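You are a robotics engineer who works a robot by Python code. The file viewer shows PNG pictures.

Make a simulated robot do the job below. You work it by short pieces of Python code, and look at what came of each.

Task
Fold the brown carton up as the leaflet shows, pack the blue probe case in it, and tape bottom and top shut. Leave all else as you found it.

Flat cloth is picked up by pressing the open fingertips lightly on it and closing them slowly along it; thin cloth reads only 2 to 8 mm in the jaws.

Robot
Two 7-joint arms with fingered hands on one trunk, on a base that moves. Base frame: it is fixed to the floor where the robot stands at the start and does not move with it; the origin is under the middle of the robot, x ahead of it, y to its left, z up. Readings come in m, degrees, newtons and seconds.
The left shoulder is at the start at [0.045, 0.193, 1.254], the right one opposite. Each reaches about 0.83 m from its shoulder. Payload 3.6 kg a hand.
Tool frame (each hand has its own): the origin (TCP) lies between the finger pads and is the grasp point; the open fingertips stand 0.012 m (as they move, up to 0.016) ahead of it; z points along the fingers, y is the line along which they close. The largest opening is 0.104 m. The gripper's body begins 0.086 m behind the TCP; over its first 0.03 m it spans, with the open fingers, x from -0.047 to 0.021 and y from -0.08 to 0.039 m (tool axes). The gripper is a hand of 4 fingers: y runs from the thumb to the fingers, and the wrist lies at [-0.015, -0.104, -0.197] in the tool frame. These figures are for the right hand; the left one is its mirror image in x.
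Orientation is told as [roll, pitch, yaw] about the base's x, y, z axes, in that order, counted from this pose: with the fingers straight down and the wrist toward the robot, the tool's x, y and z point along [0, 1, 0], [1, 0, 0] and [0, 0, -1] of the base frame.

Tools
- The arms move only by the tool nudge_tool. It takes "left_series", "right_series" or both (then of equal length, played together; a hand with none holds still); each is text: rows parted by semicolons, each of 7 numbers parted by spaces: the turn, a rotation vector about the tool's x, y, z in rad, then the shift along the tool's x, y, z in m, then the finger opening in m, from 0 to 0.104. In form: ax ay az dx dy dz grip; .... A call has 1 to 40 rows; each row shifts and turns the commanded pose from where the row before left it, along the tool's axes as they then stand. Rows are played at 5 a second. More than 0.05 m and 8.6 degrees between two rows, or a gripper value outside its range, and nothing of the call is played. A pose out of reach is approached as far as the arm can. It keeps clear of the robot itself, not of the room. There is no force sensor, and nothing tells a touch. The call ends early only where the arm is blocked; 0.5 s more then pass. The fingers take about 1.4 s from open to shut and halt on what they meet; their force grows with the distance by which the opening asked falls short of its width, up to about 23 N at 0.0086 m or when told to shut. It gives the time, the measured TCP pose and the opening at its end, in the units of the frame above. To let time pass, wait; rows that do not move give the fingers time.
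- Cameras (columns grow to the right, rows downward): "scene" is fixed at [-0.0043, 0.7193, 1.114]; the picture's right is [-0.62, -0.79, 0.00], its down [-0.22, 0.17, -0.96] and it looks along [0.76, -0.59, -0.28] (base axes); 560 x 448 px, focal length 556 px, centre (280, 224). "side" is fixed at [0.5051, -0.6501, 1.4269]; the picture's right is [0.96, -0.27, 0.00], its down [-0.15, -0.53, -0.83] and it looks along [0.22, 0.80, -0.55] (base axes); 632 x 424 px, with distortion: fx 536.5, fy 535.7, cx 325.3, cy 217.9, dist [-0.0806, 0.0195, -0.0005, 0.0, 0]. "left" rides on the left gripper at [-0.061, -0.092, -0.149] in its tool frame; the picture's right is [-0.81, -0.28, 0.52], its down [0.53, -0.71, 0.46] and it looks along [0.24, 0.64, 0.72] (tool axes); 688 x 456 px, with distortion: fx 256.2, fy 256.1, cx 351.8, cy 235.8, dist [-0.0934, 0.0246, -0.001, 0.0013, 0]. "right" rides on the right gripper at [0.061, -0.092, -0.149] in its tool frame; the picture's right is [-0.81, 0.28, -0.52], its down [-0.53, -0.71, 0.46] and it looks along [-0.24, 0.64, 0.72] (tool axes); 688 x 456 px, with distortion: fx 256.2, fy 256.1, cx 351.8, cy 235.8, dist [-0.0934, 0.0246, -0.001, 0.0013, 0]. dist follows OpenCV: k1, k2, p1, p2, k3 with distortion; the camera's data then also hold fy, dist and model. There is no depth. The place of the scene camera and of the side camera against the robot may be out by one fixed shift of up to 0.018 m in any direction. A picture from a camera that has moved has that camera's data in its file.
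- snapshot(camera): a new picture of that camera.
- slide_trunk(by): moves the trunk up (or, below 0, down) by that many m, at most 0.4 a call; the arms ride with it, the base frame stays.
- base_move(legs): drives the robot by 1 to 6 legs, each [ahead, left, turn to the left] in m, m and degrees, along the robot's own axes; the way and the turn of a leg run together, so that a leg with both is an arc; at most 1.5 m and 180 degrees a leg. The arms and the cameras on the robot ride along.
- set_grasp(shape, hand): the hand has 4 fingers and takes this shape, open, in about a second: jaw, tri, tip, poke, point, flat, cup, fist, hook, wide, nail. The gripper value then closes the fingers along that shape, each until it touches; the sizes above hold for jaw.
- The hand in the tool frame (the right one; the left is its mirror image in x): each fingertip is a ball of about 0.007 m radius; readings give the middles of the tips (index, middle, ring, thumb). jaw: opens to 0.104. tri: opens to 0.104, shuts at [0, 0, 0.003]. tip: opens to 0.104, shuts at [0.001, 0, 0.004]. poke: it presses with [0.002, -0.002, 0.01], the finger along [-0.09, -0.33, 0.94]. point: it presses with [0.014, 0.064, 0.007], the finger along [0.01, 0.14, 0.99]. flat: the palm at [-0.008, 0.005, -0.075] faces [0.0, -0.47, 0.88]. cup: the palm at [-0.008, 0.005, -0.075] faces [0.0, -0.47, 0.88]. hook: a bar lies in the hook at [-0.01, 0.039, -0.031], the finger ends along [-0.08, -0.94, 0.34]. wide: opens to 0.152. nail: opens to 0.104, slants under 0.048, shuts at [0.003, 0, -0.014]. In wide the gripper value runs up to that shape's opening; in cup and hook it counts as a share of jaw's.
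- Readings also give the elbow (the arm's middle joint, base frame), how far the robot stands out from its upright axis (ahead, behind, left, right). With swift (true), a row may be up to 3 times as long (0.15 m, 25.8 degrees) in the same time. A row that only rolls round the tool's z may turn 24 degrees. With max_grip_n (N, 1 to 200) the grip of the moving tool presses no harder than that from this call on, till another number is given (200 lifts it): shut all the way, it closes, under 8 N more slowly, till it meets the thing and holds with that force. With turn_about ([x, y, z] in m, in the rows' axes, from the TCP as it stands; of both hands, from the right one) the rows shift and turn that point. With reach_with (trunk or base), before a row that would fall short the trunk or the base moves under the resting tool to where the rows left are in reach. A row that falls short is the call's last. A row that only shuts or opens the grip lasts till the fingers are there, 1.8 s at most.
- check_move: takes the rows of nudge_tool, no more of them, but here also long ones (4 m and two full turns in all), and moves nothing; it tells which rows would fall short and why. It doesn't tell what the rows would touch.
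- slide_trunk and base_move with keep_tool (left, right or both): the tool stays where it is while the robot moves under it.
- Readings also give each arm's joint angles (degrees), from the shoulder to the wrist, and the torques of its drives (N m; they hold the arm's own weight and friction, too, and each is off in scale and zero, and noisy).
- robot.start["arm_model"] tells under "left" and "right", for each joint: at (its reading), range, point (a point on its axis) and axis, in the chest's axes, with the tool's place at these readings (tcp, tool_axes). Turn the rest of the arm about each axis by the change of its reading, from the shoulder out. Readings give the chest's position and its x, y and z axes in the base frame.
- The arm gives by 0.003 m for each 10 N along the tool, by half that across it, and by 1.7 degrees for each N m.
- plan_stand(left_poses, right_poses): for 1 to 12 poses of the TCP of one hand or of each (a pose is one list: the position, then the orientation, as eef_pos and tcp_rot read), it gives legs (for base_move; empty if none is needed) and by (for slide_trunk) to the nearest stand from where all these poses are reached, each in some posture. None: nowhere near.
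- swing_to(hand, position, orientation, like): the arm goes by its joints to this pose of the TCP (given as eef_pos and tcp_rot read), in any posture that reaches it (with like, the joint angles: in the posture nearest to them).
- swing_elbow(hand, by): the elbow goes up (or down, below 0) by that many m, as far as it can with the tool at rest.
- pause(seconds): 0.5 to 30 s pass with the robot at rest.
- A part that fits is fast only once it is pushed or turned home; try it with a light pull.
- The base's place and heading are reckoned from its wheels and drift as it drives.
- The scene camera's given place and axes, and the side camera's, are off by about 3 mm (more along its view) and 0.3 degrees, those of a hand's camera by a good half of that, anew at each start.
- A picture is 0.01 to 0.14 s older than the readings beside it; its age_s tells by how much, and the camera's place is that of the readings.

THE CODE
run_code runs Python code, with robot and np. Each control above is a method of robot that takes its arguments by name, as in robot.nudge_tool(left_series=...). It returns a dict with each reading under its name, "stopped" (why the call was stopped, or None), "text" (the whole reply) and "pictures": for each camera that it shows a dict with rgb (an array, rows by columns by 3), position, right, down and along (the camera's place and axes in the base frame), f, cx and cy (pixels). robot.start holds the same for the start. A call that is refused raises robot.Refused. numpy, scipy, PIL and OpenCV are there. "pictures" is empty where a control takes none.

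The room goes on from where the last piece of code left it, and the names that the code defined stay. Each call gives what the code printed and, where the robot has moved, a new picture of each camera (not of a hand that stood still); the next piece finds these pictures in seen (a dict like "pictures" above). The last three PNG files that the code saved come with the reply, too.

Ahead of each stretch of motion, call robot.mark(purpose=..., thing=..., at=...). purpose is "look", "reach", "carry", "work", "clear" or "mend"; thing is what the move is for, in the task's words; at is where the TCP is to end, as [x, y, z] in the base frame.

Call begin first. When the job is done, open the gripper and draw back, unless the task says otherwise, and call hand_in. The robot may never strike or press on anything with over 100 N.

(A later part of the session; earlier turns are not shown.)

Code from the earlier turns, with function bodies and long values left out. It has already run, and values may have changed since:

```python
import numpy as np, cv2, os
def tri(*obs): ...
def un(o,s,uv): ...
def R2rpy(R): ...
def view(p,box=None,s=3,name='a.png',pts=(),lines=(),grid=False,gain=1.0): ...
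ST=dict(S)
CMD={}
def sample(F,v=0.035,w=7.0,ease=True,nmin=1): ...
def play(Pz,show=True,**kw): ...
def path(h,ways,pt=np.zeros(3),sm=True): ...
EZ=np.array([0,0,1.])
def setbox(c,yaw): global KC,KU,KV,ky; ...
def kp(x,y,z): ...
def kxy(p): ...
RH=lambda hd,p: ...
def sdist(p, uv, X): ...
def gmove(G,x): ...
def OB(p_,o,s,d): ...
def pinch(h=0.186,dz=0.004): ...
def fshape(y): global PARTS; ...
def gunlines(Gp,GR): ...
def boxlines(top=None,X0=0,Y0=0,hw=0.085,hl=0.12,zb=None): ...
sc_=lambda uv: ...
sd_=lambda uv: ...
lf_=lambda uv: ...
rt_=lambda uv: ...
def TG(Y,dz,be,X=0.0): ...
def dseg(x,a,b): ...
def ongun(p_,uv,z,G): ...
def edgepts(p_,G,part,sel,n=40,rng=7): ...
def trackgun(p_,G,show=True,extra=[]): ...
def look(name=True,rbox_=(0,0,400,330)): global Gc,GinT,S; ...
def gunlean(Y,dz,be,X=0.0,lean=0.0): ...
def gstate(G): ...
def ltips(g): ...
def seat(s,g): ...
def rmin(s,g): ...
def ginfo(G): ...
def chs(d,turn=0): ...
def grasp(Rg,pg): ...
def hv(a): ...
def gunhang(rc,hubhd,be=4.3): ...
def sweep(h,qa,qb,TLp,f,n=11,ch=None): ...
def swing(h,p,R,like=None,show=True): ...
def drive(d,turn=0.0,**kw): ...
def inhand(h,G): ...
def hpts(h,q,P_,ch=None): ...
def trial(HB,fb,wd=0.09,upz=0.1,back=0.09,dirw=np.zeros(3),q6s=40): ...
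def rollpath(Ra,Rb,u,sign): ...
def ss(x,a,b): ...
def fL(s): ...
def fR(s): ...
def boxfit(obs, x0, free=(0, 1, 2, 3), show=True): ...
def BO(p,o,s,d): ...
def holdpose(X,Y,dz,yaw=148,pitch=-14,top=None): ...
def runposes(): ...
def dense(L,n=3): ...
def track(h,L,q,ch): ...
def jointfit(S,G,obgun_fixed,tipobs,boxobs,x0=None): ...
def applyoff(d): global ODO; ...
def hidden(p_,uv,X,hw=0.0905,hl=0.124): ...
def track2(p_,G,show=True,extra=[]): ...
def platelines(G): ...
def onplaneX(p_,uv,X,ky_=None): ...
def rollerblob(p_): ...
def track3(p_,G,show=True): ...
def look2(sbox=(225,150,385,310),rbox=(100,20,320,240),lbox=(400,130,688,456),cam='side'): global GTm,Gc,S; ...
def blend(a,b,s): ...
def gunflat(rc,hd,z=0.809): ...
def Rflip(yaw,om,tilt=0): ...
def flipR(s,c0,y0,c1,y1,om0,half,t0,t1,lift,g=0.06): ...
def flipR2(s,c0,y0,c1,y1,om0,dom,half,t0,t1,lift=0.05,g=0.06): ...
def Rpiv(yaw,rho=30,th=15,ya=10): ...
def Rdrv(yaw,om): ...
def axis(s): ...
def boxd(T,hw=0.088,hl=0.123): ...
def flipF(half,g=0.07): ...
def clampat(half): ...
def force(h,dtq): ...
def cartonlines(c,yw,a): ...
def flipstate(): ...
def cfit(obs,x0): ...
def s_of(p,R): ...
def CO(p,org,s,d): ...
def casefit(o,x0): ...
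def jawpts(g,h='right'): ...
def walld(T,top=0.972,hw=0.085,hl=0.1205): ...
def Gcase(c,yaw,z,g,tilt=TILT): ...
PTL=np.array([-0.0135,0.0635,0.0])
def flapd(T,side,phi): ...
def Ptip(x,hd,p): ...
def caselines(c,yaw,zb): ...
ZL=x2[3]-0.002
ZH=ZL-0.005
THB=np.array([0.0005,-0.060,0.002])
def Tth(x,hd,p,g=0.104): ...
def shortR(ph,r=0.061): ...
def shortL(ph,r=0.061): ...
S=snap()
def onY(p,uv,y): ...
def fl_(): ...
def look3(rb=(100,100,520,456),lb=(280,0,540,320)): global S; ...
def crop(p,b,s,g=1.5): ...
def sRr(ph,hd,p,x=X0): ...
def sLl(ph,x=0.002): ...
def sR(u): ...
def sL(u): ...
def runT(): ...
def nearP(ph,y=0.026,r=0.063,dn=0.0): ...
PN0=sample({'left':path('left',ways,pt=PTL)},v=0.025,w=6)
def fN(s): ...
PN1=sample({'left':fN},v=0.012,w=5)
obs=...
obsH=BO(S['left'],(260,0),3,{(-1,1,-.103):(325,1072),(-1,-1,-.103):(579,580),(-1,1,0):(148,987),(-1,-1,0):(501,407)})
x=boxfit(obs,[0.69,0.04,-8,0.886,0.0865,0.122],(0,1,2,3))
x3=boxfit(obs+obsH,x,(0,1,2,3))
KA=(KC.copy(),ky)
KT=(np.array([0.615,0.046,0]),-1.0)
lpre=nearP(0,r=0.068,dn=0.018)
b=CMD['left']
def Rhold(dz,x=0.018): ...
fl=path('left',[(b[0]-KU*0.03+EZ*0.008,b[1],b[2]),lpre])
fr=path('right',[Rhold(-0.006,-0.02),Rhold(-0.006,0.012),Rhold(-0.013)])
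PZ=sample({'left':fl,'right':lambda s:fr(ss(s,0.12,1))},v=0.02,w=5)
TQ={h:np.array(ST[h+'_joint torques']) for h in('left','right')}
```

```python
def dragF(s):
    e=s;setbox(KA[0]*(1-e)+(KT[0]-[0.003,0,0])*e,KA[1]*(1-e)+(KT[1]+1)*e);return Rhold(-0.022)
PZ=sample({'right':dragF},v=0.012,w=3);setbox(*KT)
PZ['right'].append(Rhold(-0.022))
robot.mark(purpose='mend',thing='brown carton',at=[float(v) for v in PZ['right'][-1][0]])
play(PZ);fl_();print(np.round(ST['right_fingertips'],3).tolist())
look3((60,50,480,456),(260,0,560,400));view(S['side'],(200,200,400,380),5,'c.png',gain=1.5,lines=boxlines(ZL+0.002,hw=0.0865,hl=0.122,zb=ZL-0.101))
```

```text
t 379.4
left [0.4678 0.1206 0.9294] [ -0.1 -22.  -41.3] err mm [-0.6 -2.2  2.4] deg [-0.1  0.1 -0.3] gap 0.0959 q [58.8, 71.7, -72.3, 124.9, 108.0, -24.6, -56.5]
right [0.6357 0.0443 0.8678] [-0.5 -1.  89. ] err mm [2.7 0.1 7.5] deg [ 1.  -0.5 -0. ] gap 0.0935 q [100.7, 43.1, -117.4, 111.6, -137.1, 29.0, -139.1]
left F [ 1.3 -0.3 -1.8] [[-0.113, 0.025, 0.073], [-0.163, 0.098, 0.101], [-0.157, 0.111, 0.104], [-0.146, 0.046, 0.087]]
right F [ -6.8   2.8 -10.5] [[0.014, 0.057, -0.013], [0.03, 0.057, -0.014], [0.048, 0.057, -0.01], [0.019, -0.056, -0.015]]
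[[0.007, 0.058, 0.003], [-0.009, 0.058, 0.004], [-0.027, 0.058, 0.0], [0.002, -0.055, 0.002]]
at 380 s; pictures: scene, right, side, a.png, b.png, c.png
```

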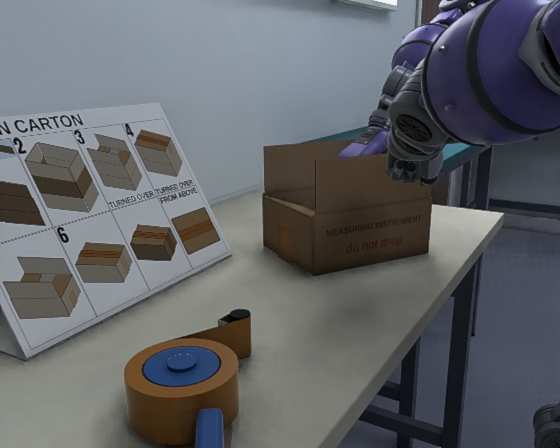

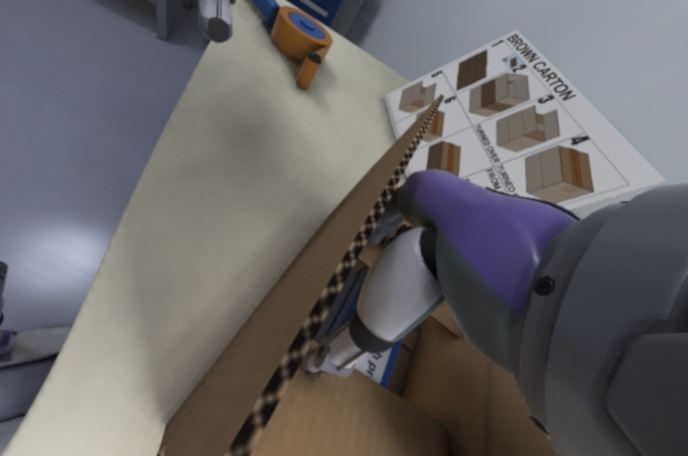

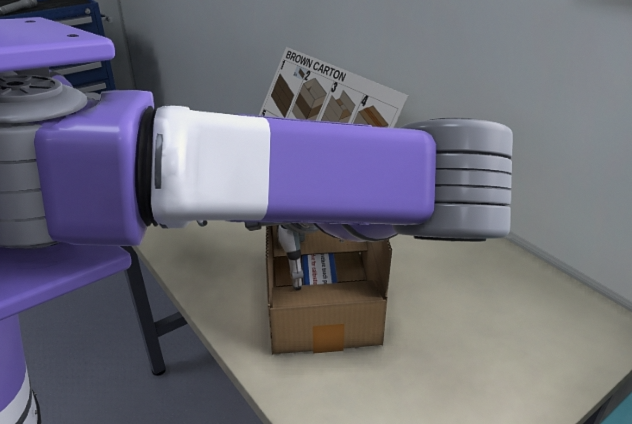

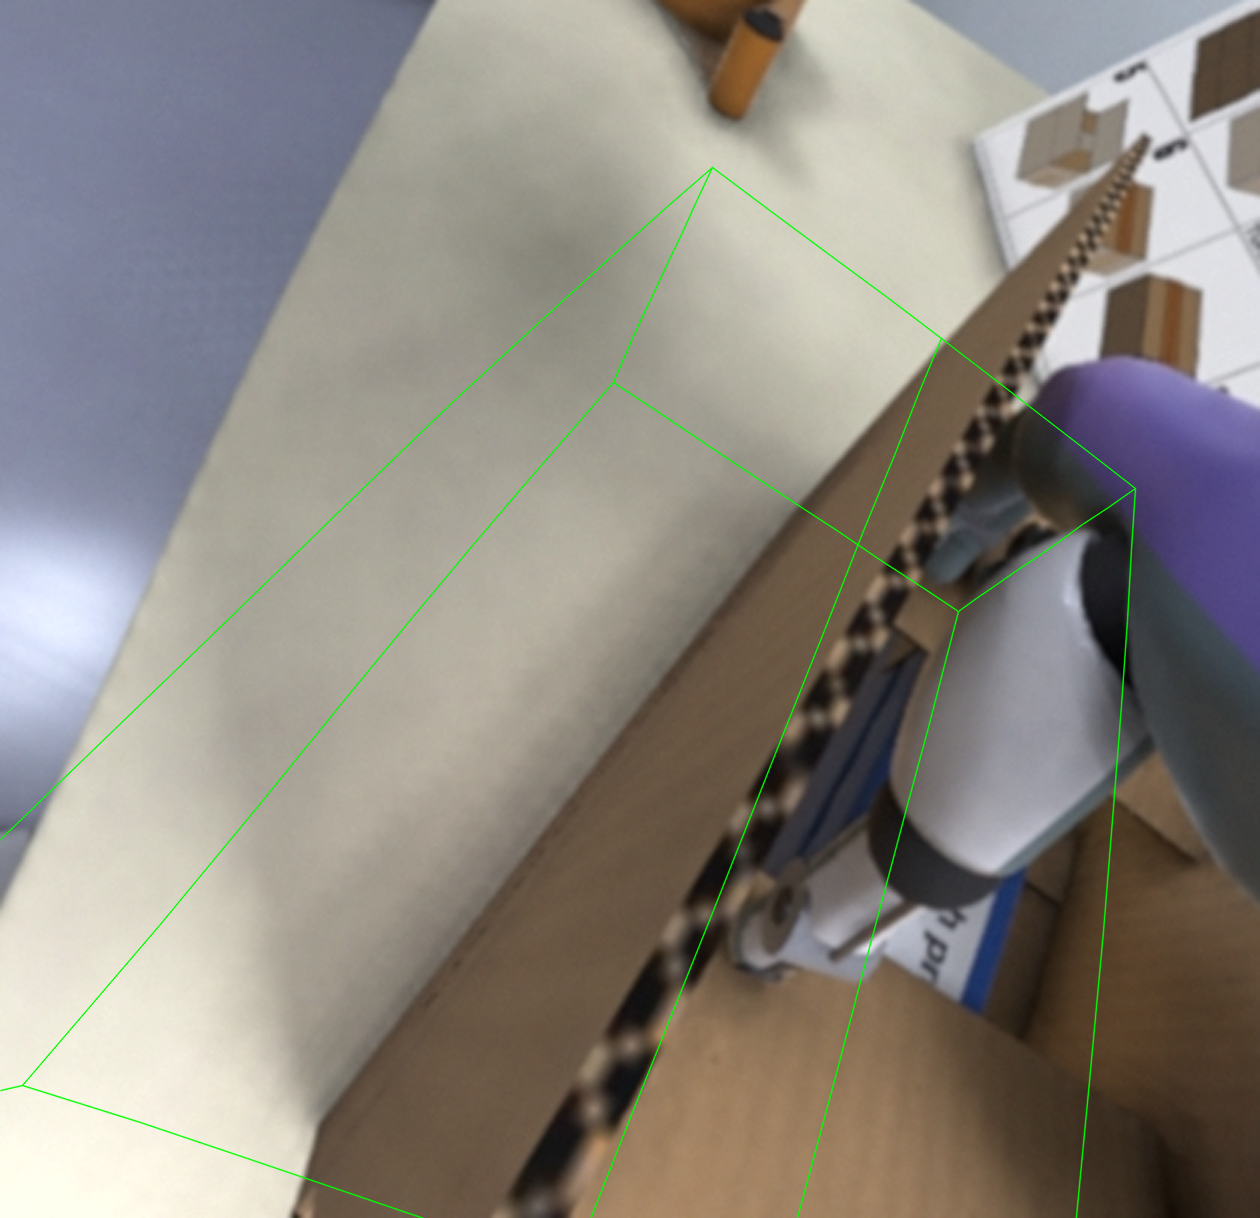

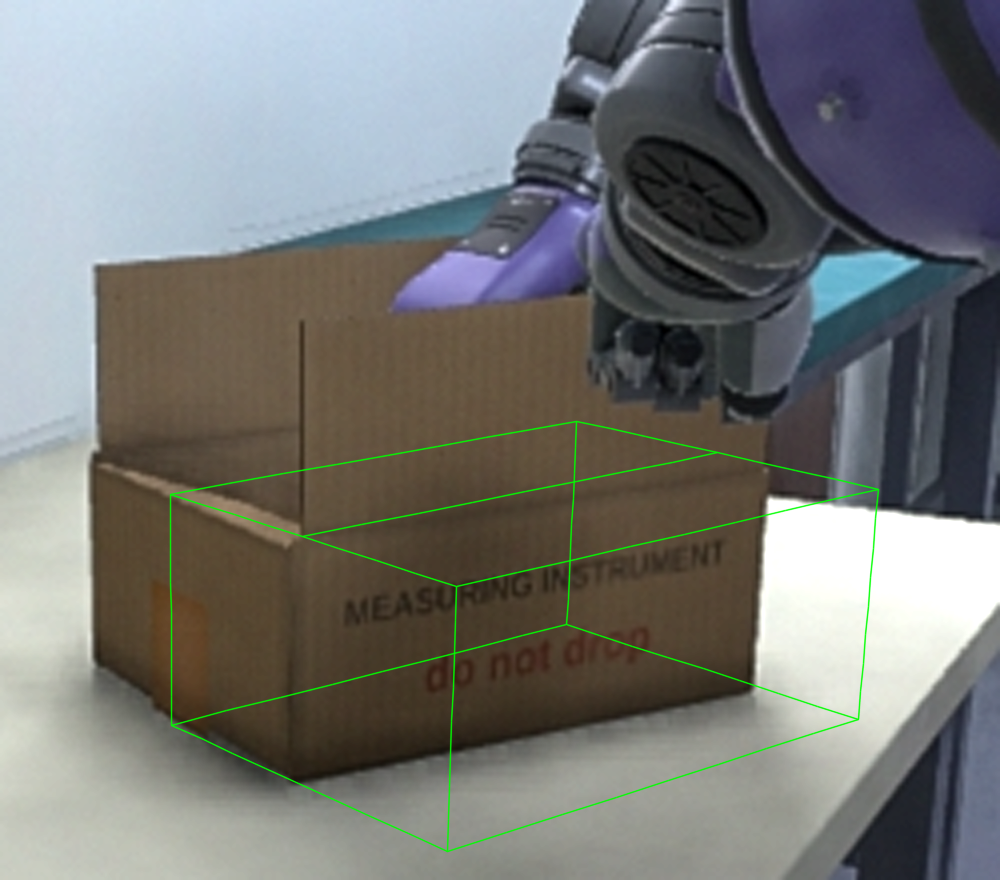

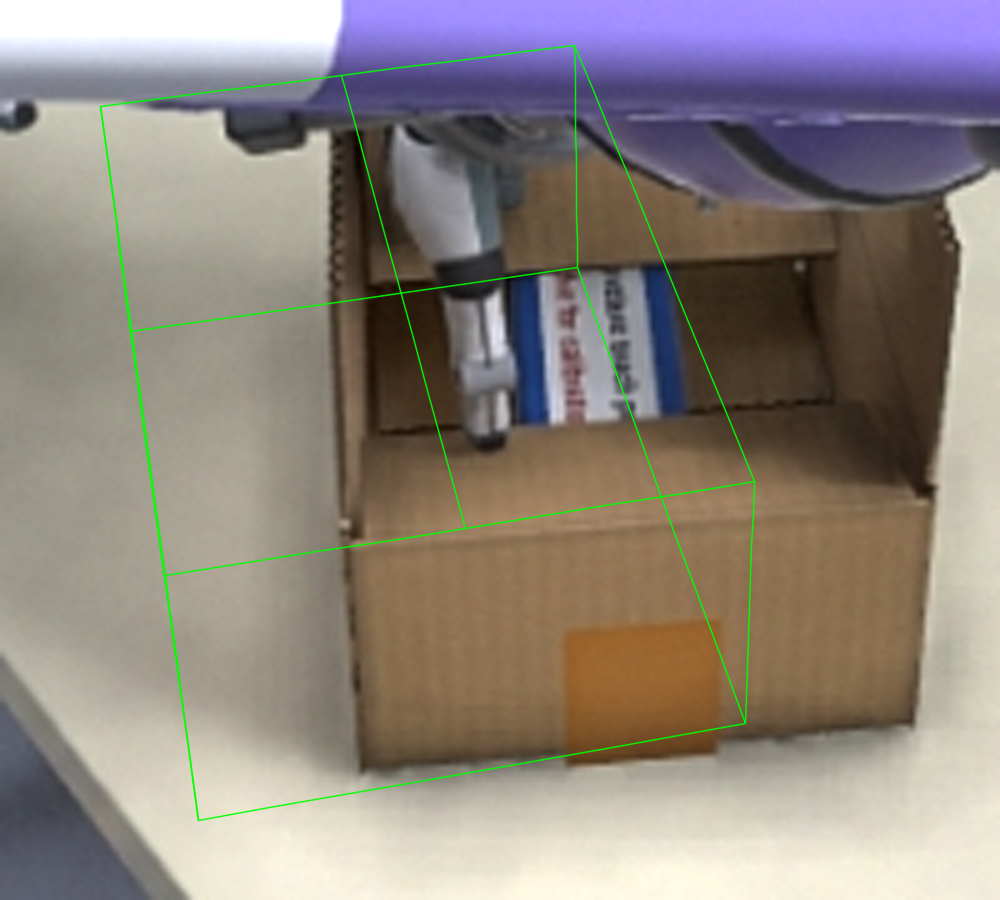

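```python
def Rh2(x,dz,hd=90,y=-0.0015): return (kp(x,y,ZH+dz)+EZ*0.003,RH(hd,0),0.104)
PZ=sample({'right':path('right',[Rh2(0.0,-0.015,91),Rh2(-0.03,-0.014,92),Rh2(-0.062,-0.014,93)])},v=0.013,w=3)
robot.mark(purpose='mend',thing='brown carton',at=[float(v) for v in PZ['right'][-1][0]])
play(PZ);fl_()
look3((60,50,480,456),(260,0,560,400));view(S['side'],(200,200,400,380),5,'c.png',gain=1.5,lines=boxlines(ZL+0.002,hw=0.0865,hl=0.122,zb=ZL-0.101))
```

```text
t 381.7
left [0.4671 0.1215 0.9292] [ -0.2 -22.  -41.3] err mm [-1.3 -1.3  2.2] deg [-0.1  0.1 -0.4] gap 0.0959 q [58.6, 71.6, -72.4, 124.7, 108.1, -24.6, -56.7]
right [0.5556 0.0464 0.87  ] [-0.1 -0.3 91.9] err mm [2.6 0.8 1.7] deg [ 0.3 -0.1 -0.1] gap 0.0921 q [94.7, 39.7, -113.6, 121.8, -148.1, 40.7, -129.5]
left F [-0.3  0.4 -0.7] [[-0.114, 0.026, 0.073], [-0.164, 0.099, 0.101], [-0.158, 0.112, 0.104], [-0.146, 0.047, 0.086]]
right F [-8.1 -5.8  3.7] [[-0.068, 0.057, -0.012], [-0.051, 0.058, -0.013], [-0.035, 0.059, -0.009], [-0.057, -0.056, -0.011]]
at 382 s; pictures: scene, right, side, a.png, b.png, c.png
```

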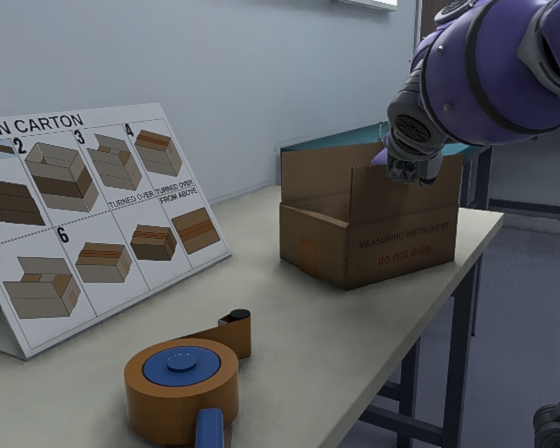

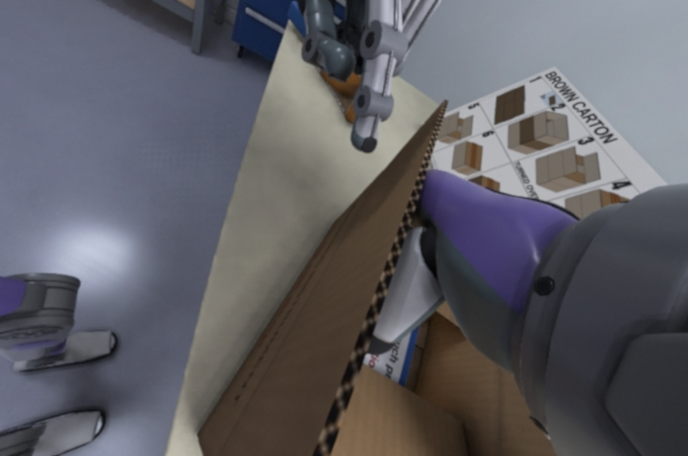

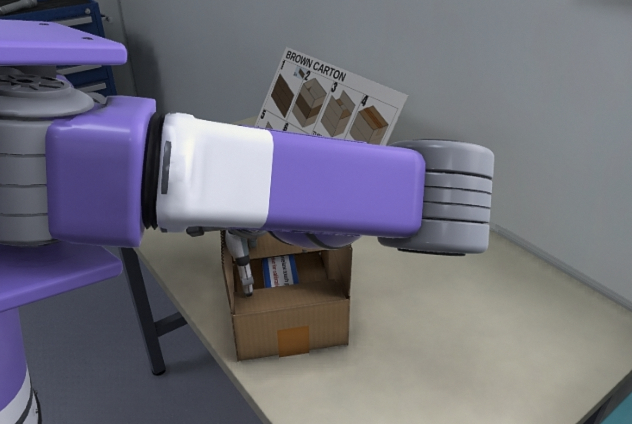

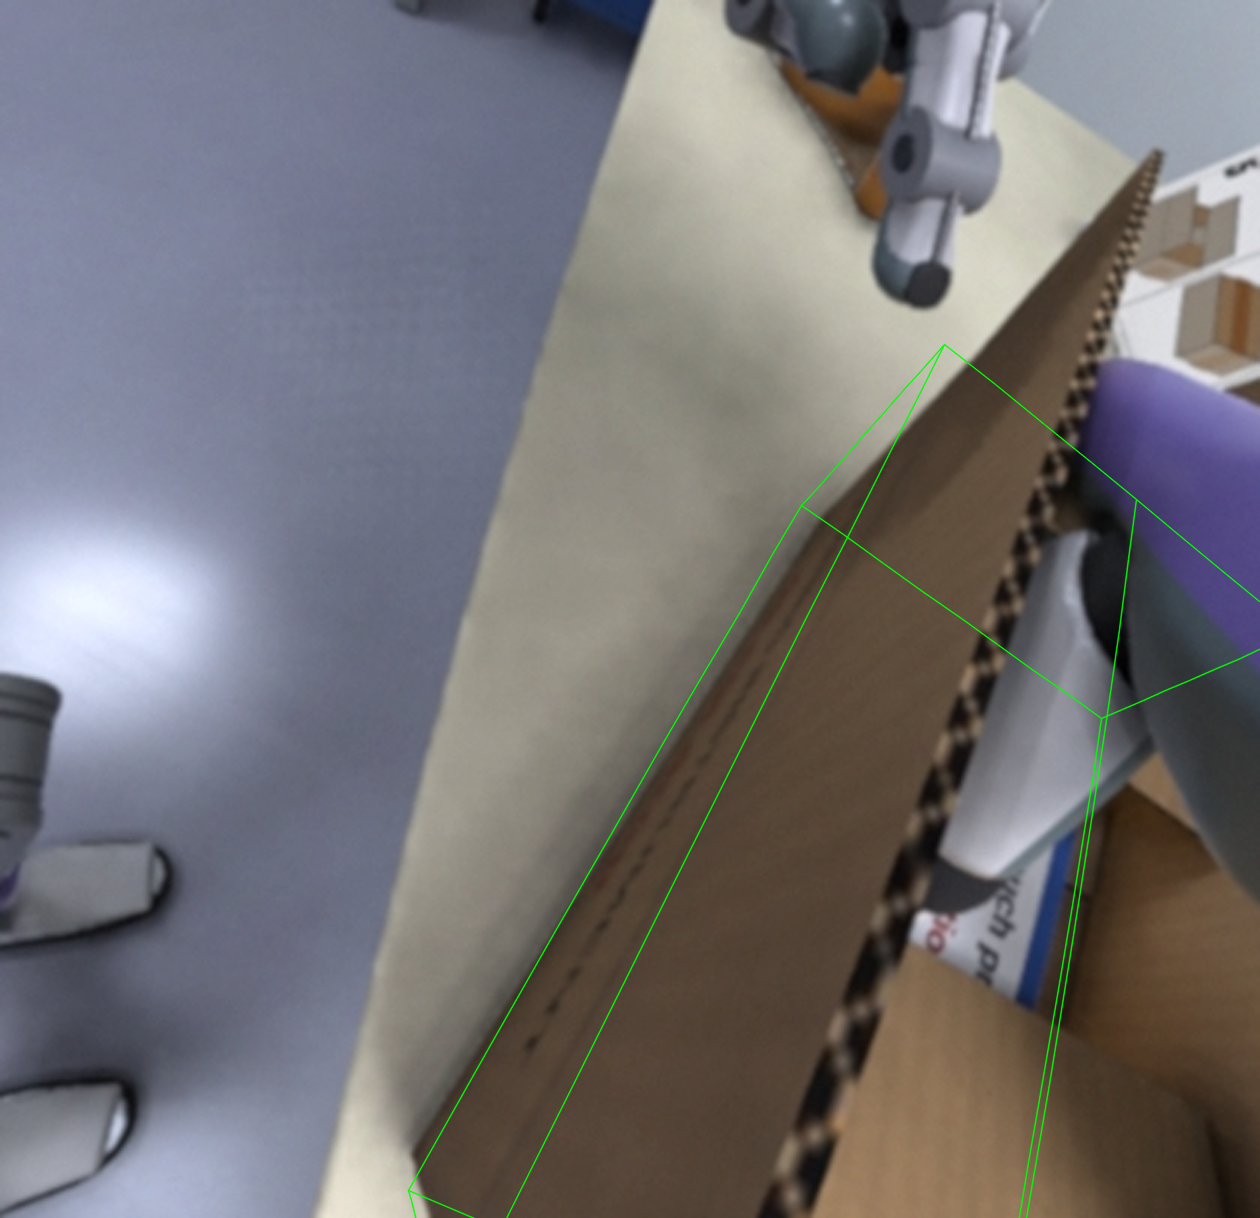

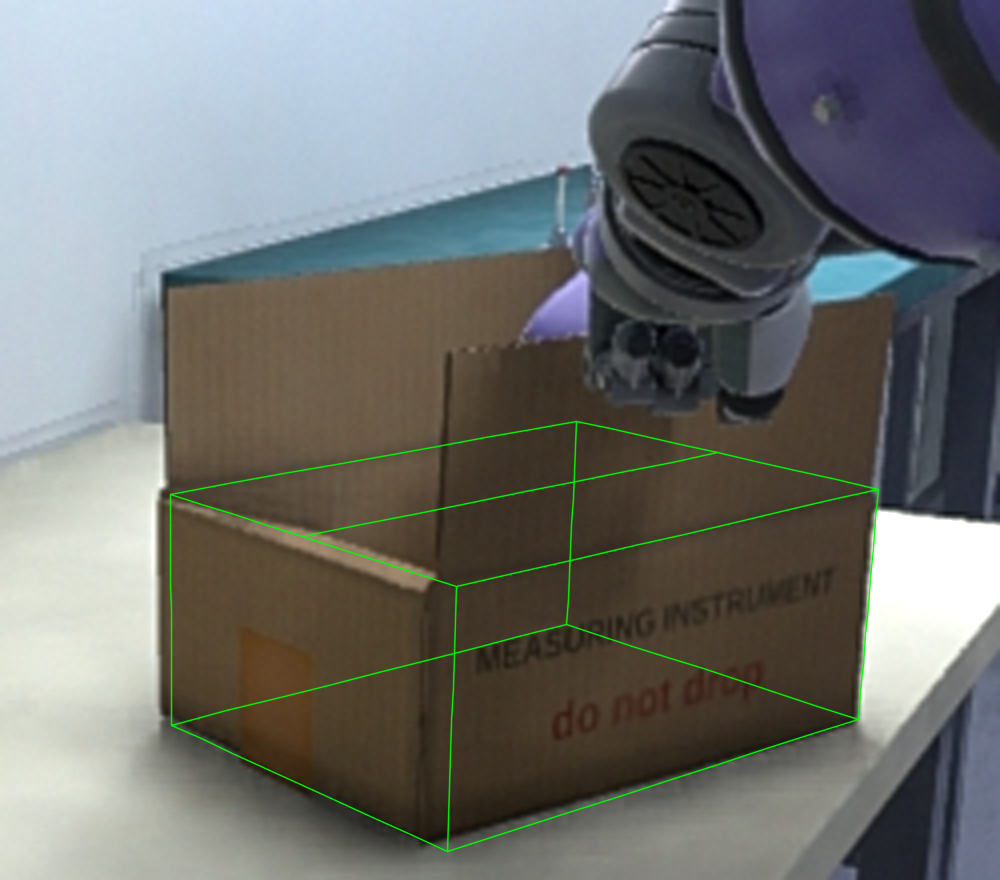

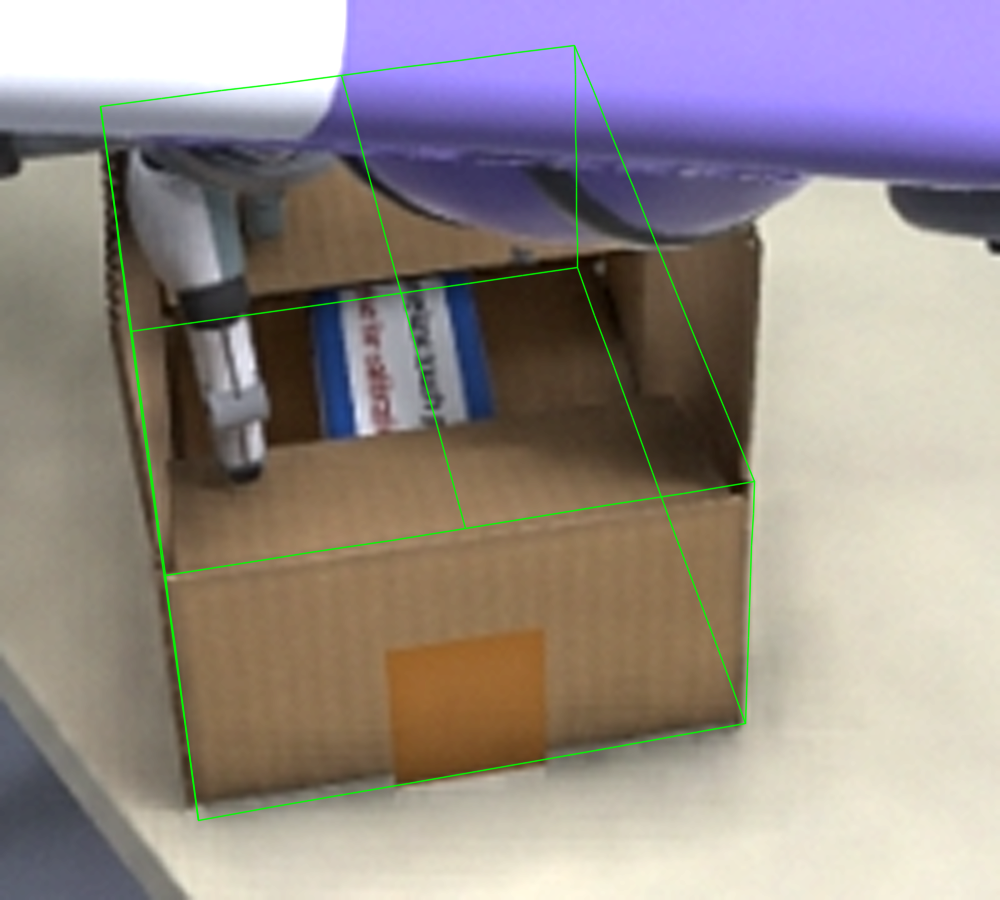

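```python
obs=BO(S['scene'],(240,80),4,{(-1,1,-.103):(425,846),(1,1,-.103):(162,716),(-1,-1,-.103):(858,720),(-1,1,0):(434,580),(1,1,0):(160,488),(-1,-1,0):(876,490)})+BO(S['side'],(200,200),5,{(-1,-1,-.103):(188,808),(1,-1,-.103):(742,725),(-1,-1,0):(160,568),(1,-1,0):(753,482)})
obsH=BO(S['right'],(60,50),3,{(-1,-1,-.103):(412,1153),(-1,1,-.103):(826,514)})
x=boxfit(obs,[0.617,0.048,-3,0.886,0.0865,0.122],(0,1,2,3));x3=boxfit(obs+obsH,x,(0,1,2,3))
setbox(x3[:2],x3[2])
PZ=sample({'right':path('right',[Rh2(-0.03,-0.010,91.5),Rh2(0.008,-0.011,90),Rh2(0.018,-0.015)])},v=0.02,w=3)
PZ['right']+=[Rh2(0.018,-0.020),Rh2(0.018,-0.023)]
PZ['left']=sample({'left':path('left',[nearP(0,r=0.071,dn=0.010)])},nmin=len(PZ['right']),ease=False)['left']
robot.mark(purpose='work',thing='short top flaps of the carton',at=[float(v) for v in PZ['right'][-1][0]])
play(PZ,show=False);TQ['left']=np.array(ST['left_joint torques']);fl_()
def fN(a,b,r=0.071): return lambda s: nearP(a+(b-a)*s,r=r)
P1=[nearP(0,r=0.071,dn=0.002)]+sample({'left':fN(0,30)},v=0.008,w=5,ease=False)['left']
robot.mark(purpose='work',thing='near long top flap',at=[float(v) for v in nearP(90)[0]])
play({'left':P1});fl_();print(np.round(ST['left_fingertips'][0],4))
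look3((60,50,480,456),(260,0,560,400));view(S['side'],(200,200,400,380),5,'c.png',gain=1.5,lines=boxlines(ZL+0.002,hw=0.0865,hl=0.122,zb=ZL-0.101))
```

```text
box [ 0.6179  0.0472 -3.003   0.8871  0.0865  0.122 ] res [ 0.1 -0.1  0.6  0.3 -1.  -0.1 -0.   0.3  1.  -0.  -0.4 -0.3  0.8 -0.1 -0.1  0.2 -0.3 -0.9 -0.4  0.3]
box [ 0.6179  0.0473 -3.45    0.887   0.0865  0.122 ] res [-0.7 -0.1  0.6  0.2 -0.8  0.3 -0.9  0.3  0.9 -0.1 -0.2  0.   0.2 -0.3 -0.6  0.6 -1.  -1.1 -1.   0.7  0.8  3.  -0.5 -2.9]
left F [0. 0. 0.] [[-0.107, 0.026, 0.076], [-0.158, 0.099, 0.104], [-0.151, 0.112, 0.107], [-0.14, 0.047, 0.089]]
right F [ -0.5   2.5 -12. ] [[0.01, 0.058, -0.012], [0.027, 0.058, -0.013], [0.043, 0.058, -0.01], [0.015, -0.056, -0.013]]
t 386.2
left [0.5249 0.1272 0.9344] [ -0.2 -15.6 -43.9] err mm [-2.7 -1.4  2.7] deg [-0.3 -0.1 -0.5] gap 0.0959 q [72.0, 60.1, -76.7, 116.9, 97.2, -34.9, -40.7]
right [0.6344 0.0452 0.8686] [-0.1 -1.2 86.7] err mm [-1.4  0.5  9.3] deg [ 1.2 -0.2  0.1] gap 0.0917 q [99.0, 43.6, -115.4, 112.2, -139.0, 31.1, -136.6]
left F [10.6 -2.1 -1. ] [[-0.063, 0.024, 0.07], [-0.108, 0.097, 0.109], [-0.101, 0.109, 0.113], [-0.092, 0.046, 0.089]]
right F [  0.2   5.  -13.7] [[0.011, 0.057, -0.012], [0.028, 0.058, -0.013], [0.044, 0.057, -0.01], [0.017, -0.056, -0.013]]
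[-0.0152  0.0607  0.0011]
at 386 s; pictures: scene, right, left, side, a.png, b.png, c.png
```

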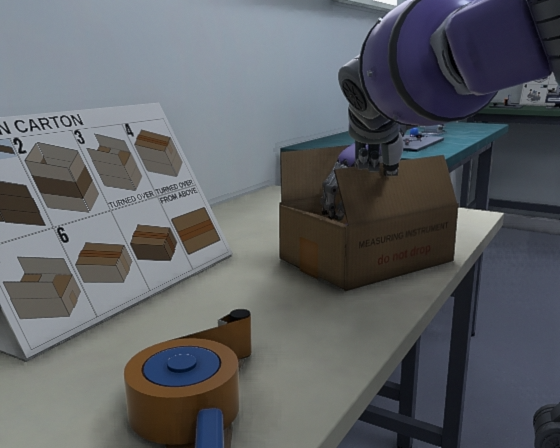

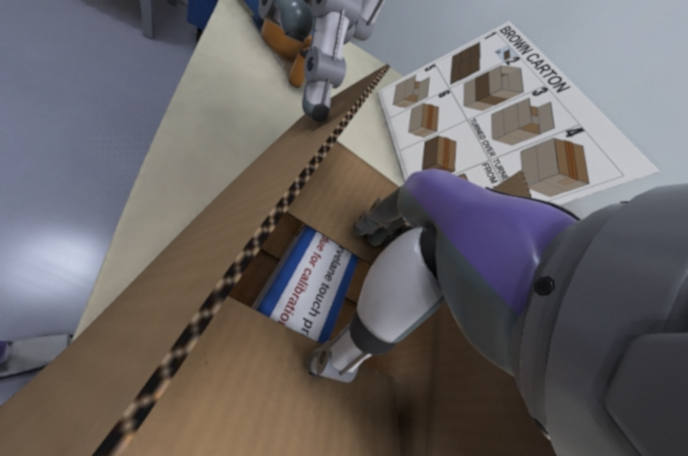

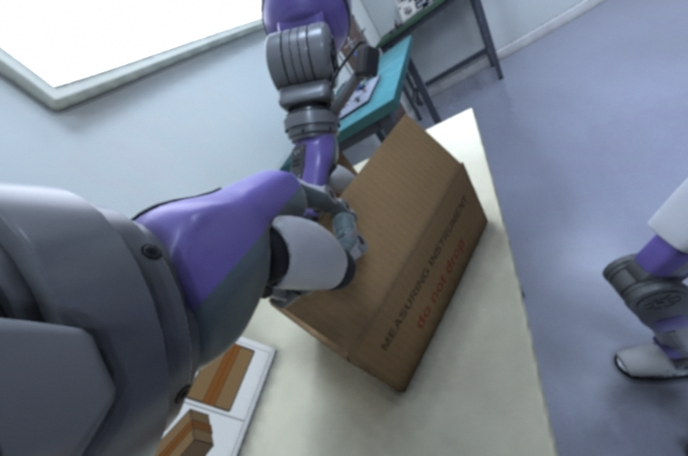

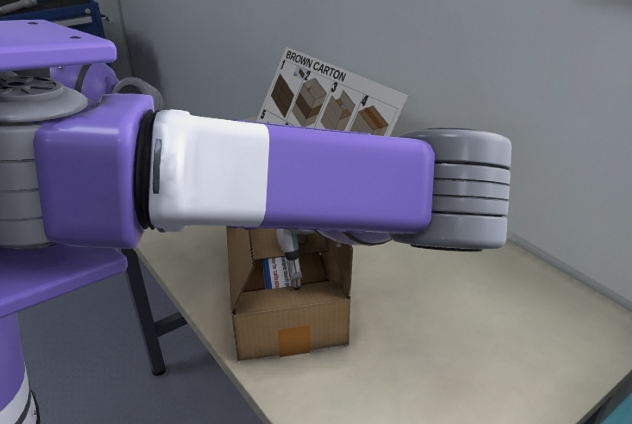

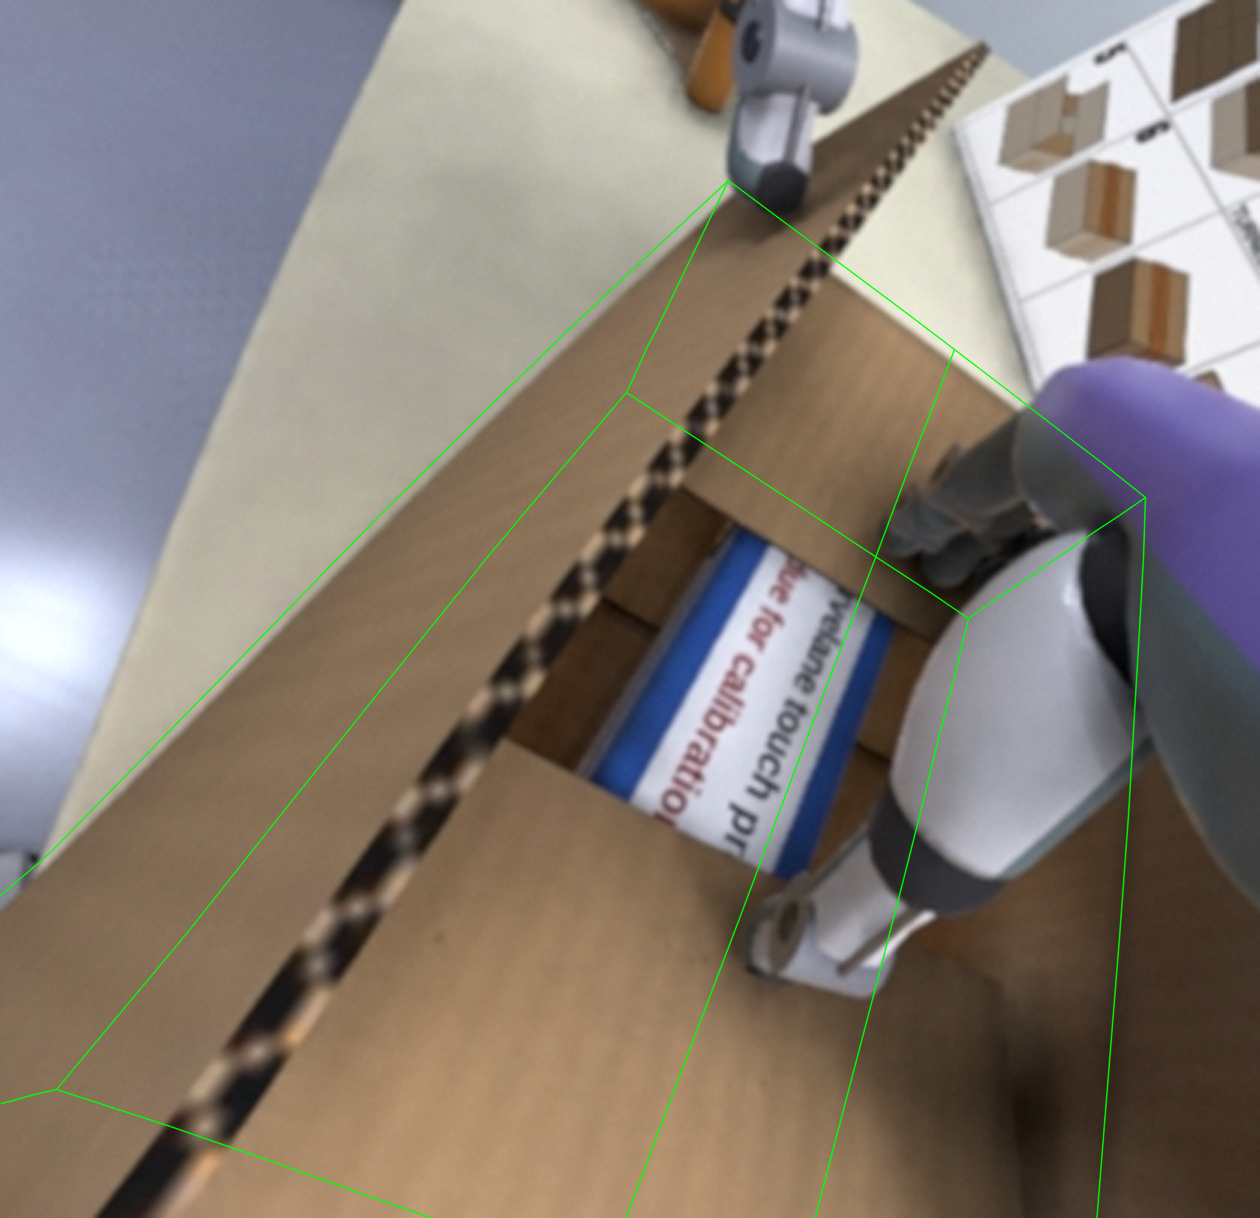

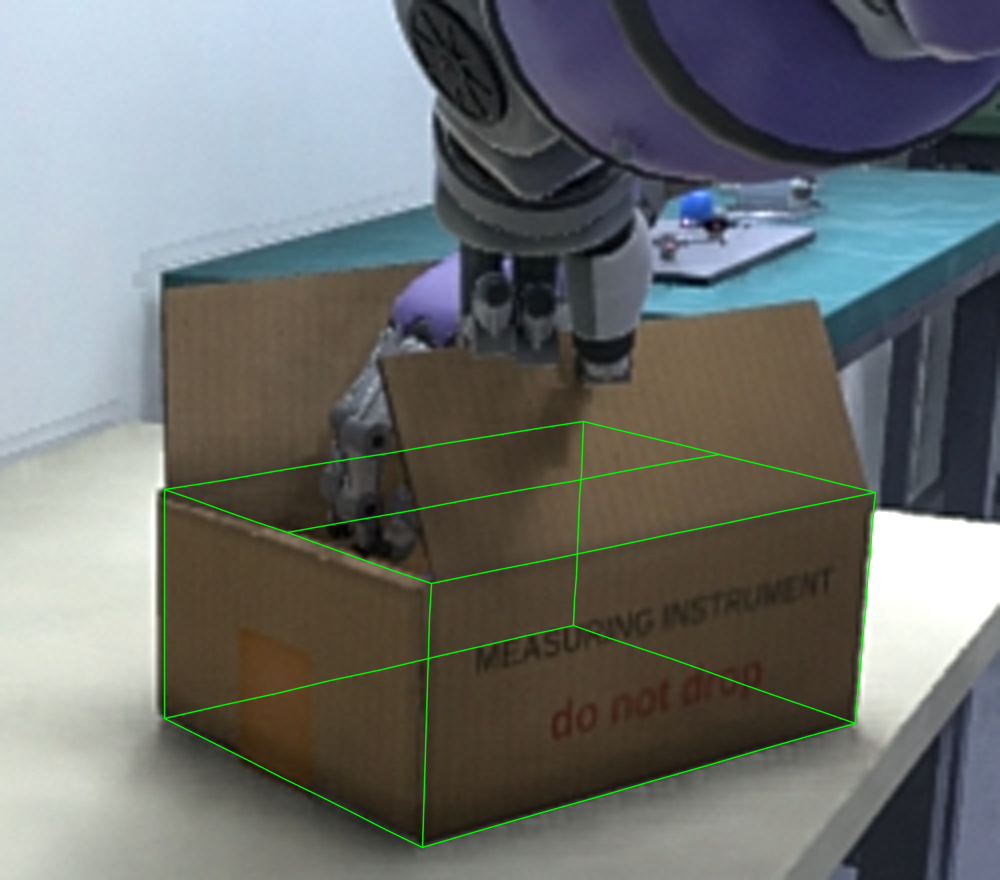

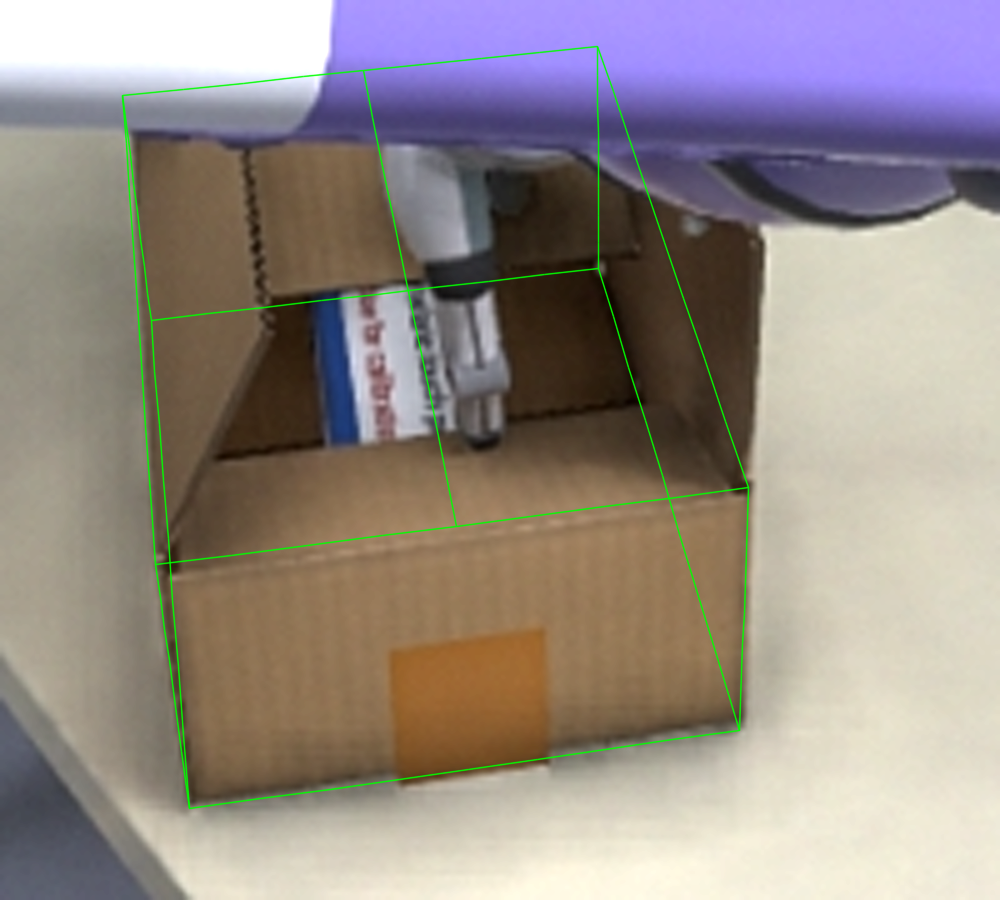

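```python
P2=sample({'left':lambda s:nearP(30+40*s,r=0.071-0.006*s)},v=0.010,w=5,ease=False)
play(P2);fl_();print(np.round(ST['left_fingertips'][0],4))
look3((60,50,480,456),(260,0,560,400));view(S['side'],(200,200,400,380),5,'c.png',gain=1.5,lines=boxlines(ZL+0.002,hw=0.0865,hl=0.122,zb=ZL-0.101))
```

```text
t 389.6
left [0.5541 0.1275 0.9098] [ -0.1  -6.7 -43.7] err mm [-2.1 -0.5  3.9] deg [-0.2 -0.1 -0.3] gap 0.0 q [76.7, 50.9, -80.2, 110.7, 85.2, -42.2, -28.5]
right [0.6359 0.0462 0.8675] [-0.2 -0.9 86.6] err mm [0.1 1.5 8.2] deg [ 0.9 -0.3  0. ] gap 0.0935 q [99.3, 43.4, -115.5, 112.1, -138.6, 31.2, -136.8]
left F [10.2 -2.9 -2. ] [[-0.026, 0.025, 0.041], [-0.072, 0.093, 0.087], [-0.065, 0.105, 0.091], [-0.059, 0.045, 0.061]]
right F [ -2.9   3.5 -12.3] [[0.012, 0.058, -0.014], [0.029, 0.059, -0.015], [0.045, 0.058, -0.011], [0.017, -0.054, -0.015]]
[-0.0121  0.0665 -0.0023]
at 390 s; pictures: scene, left, side, a.png, b.png, c.png
```

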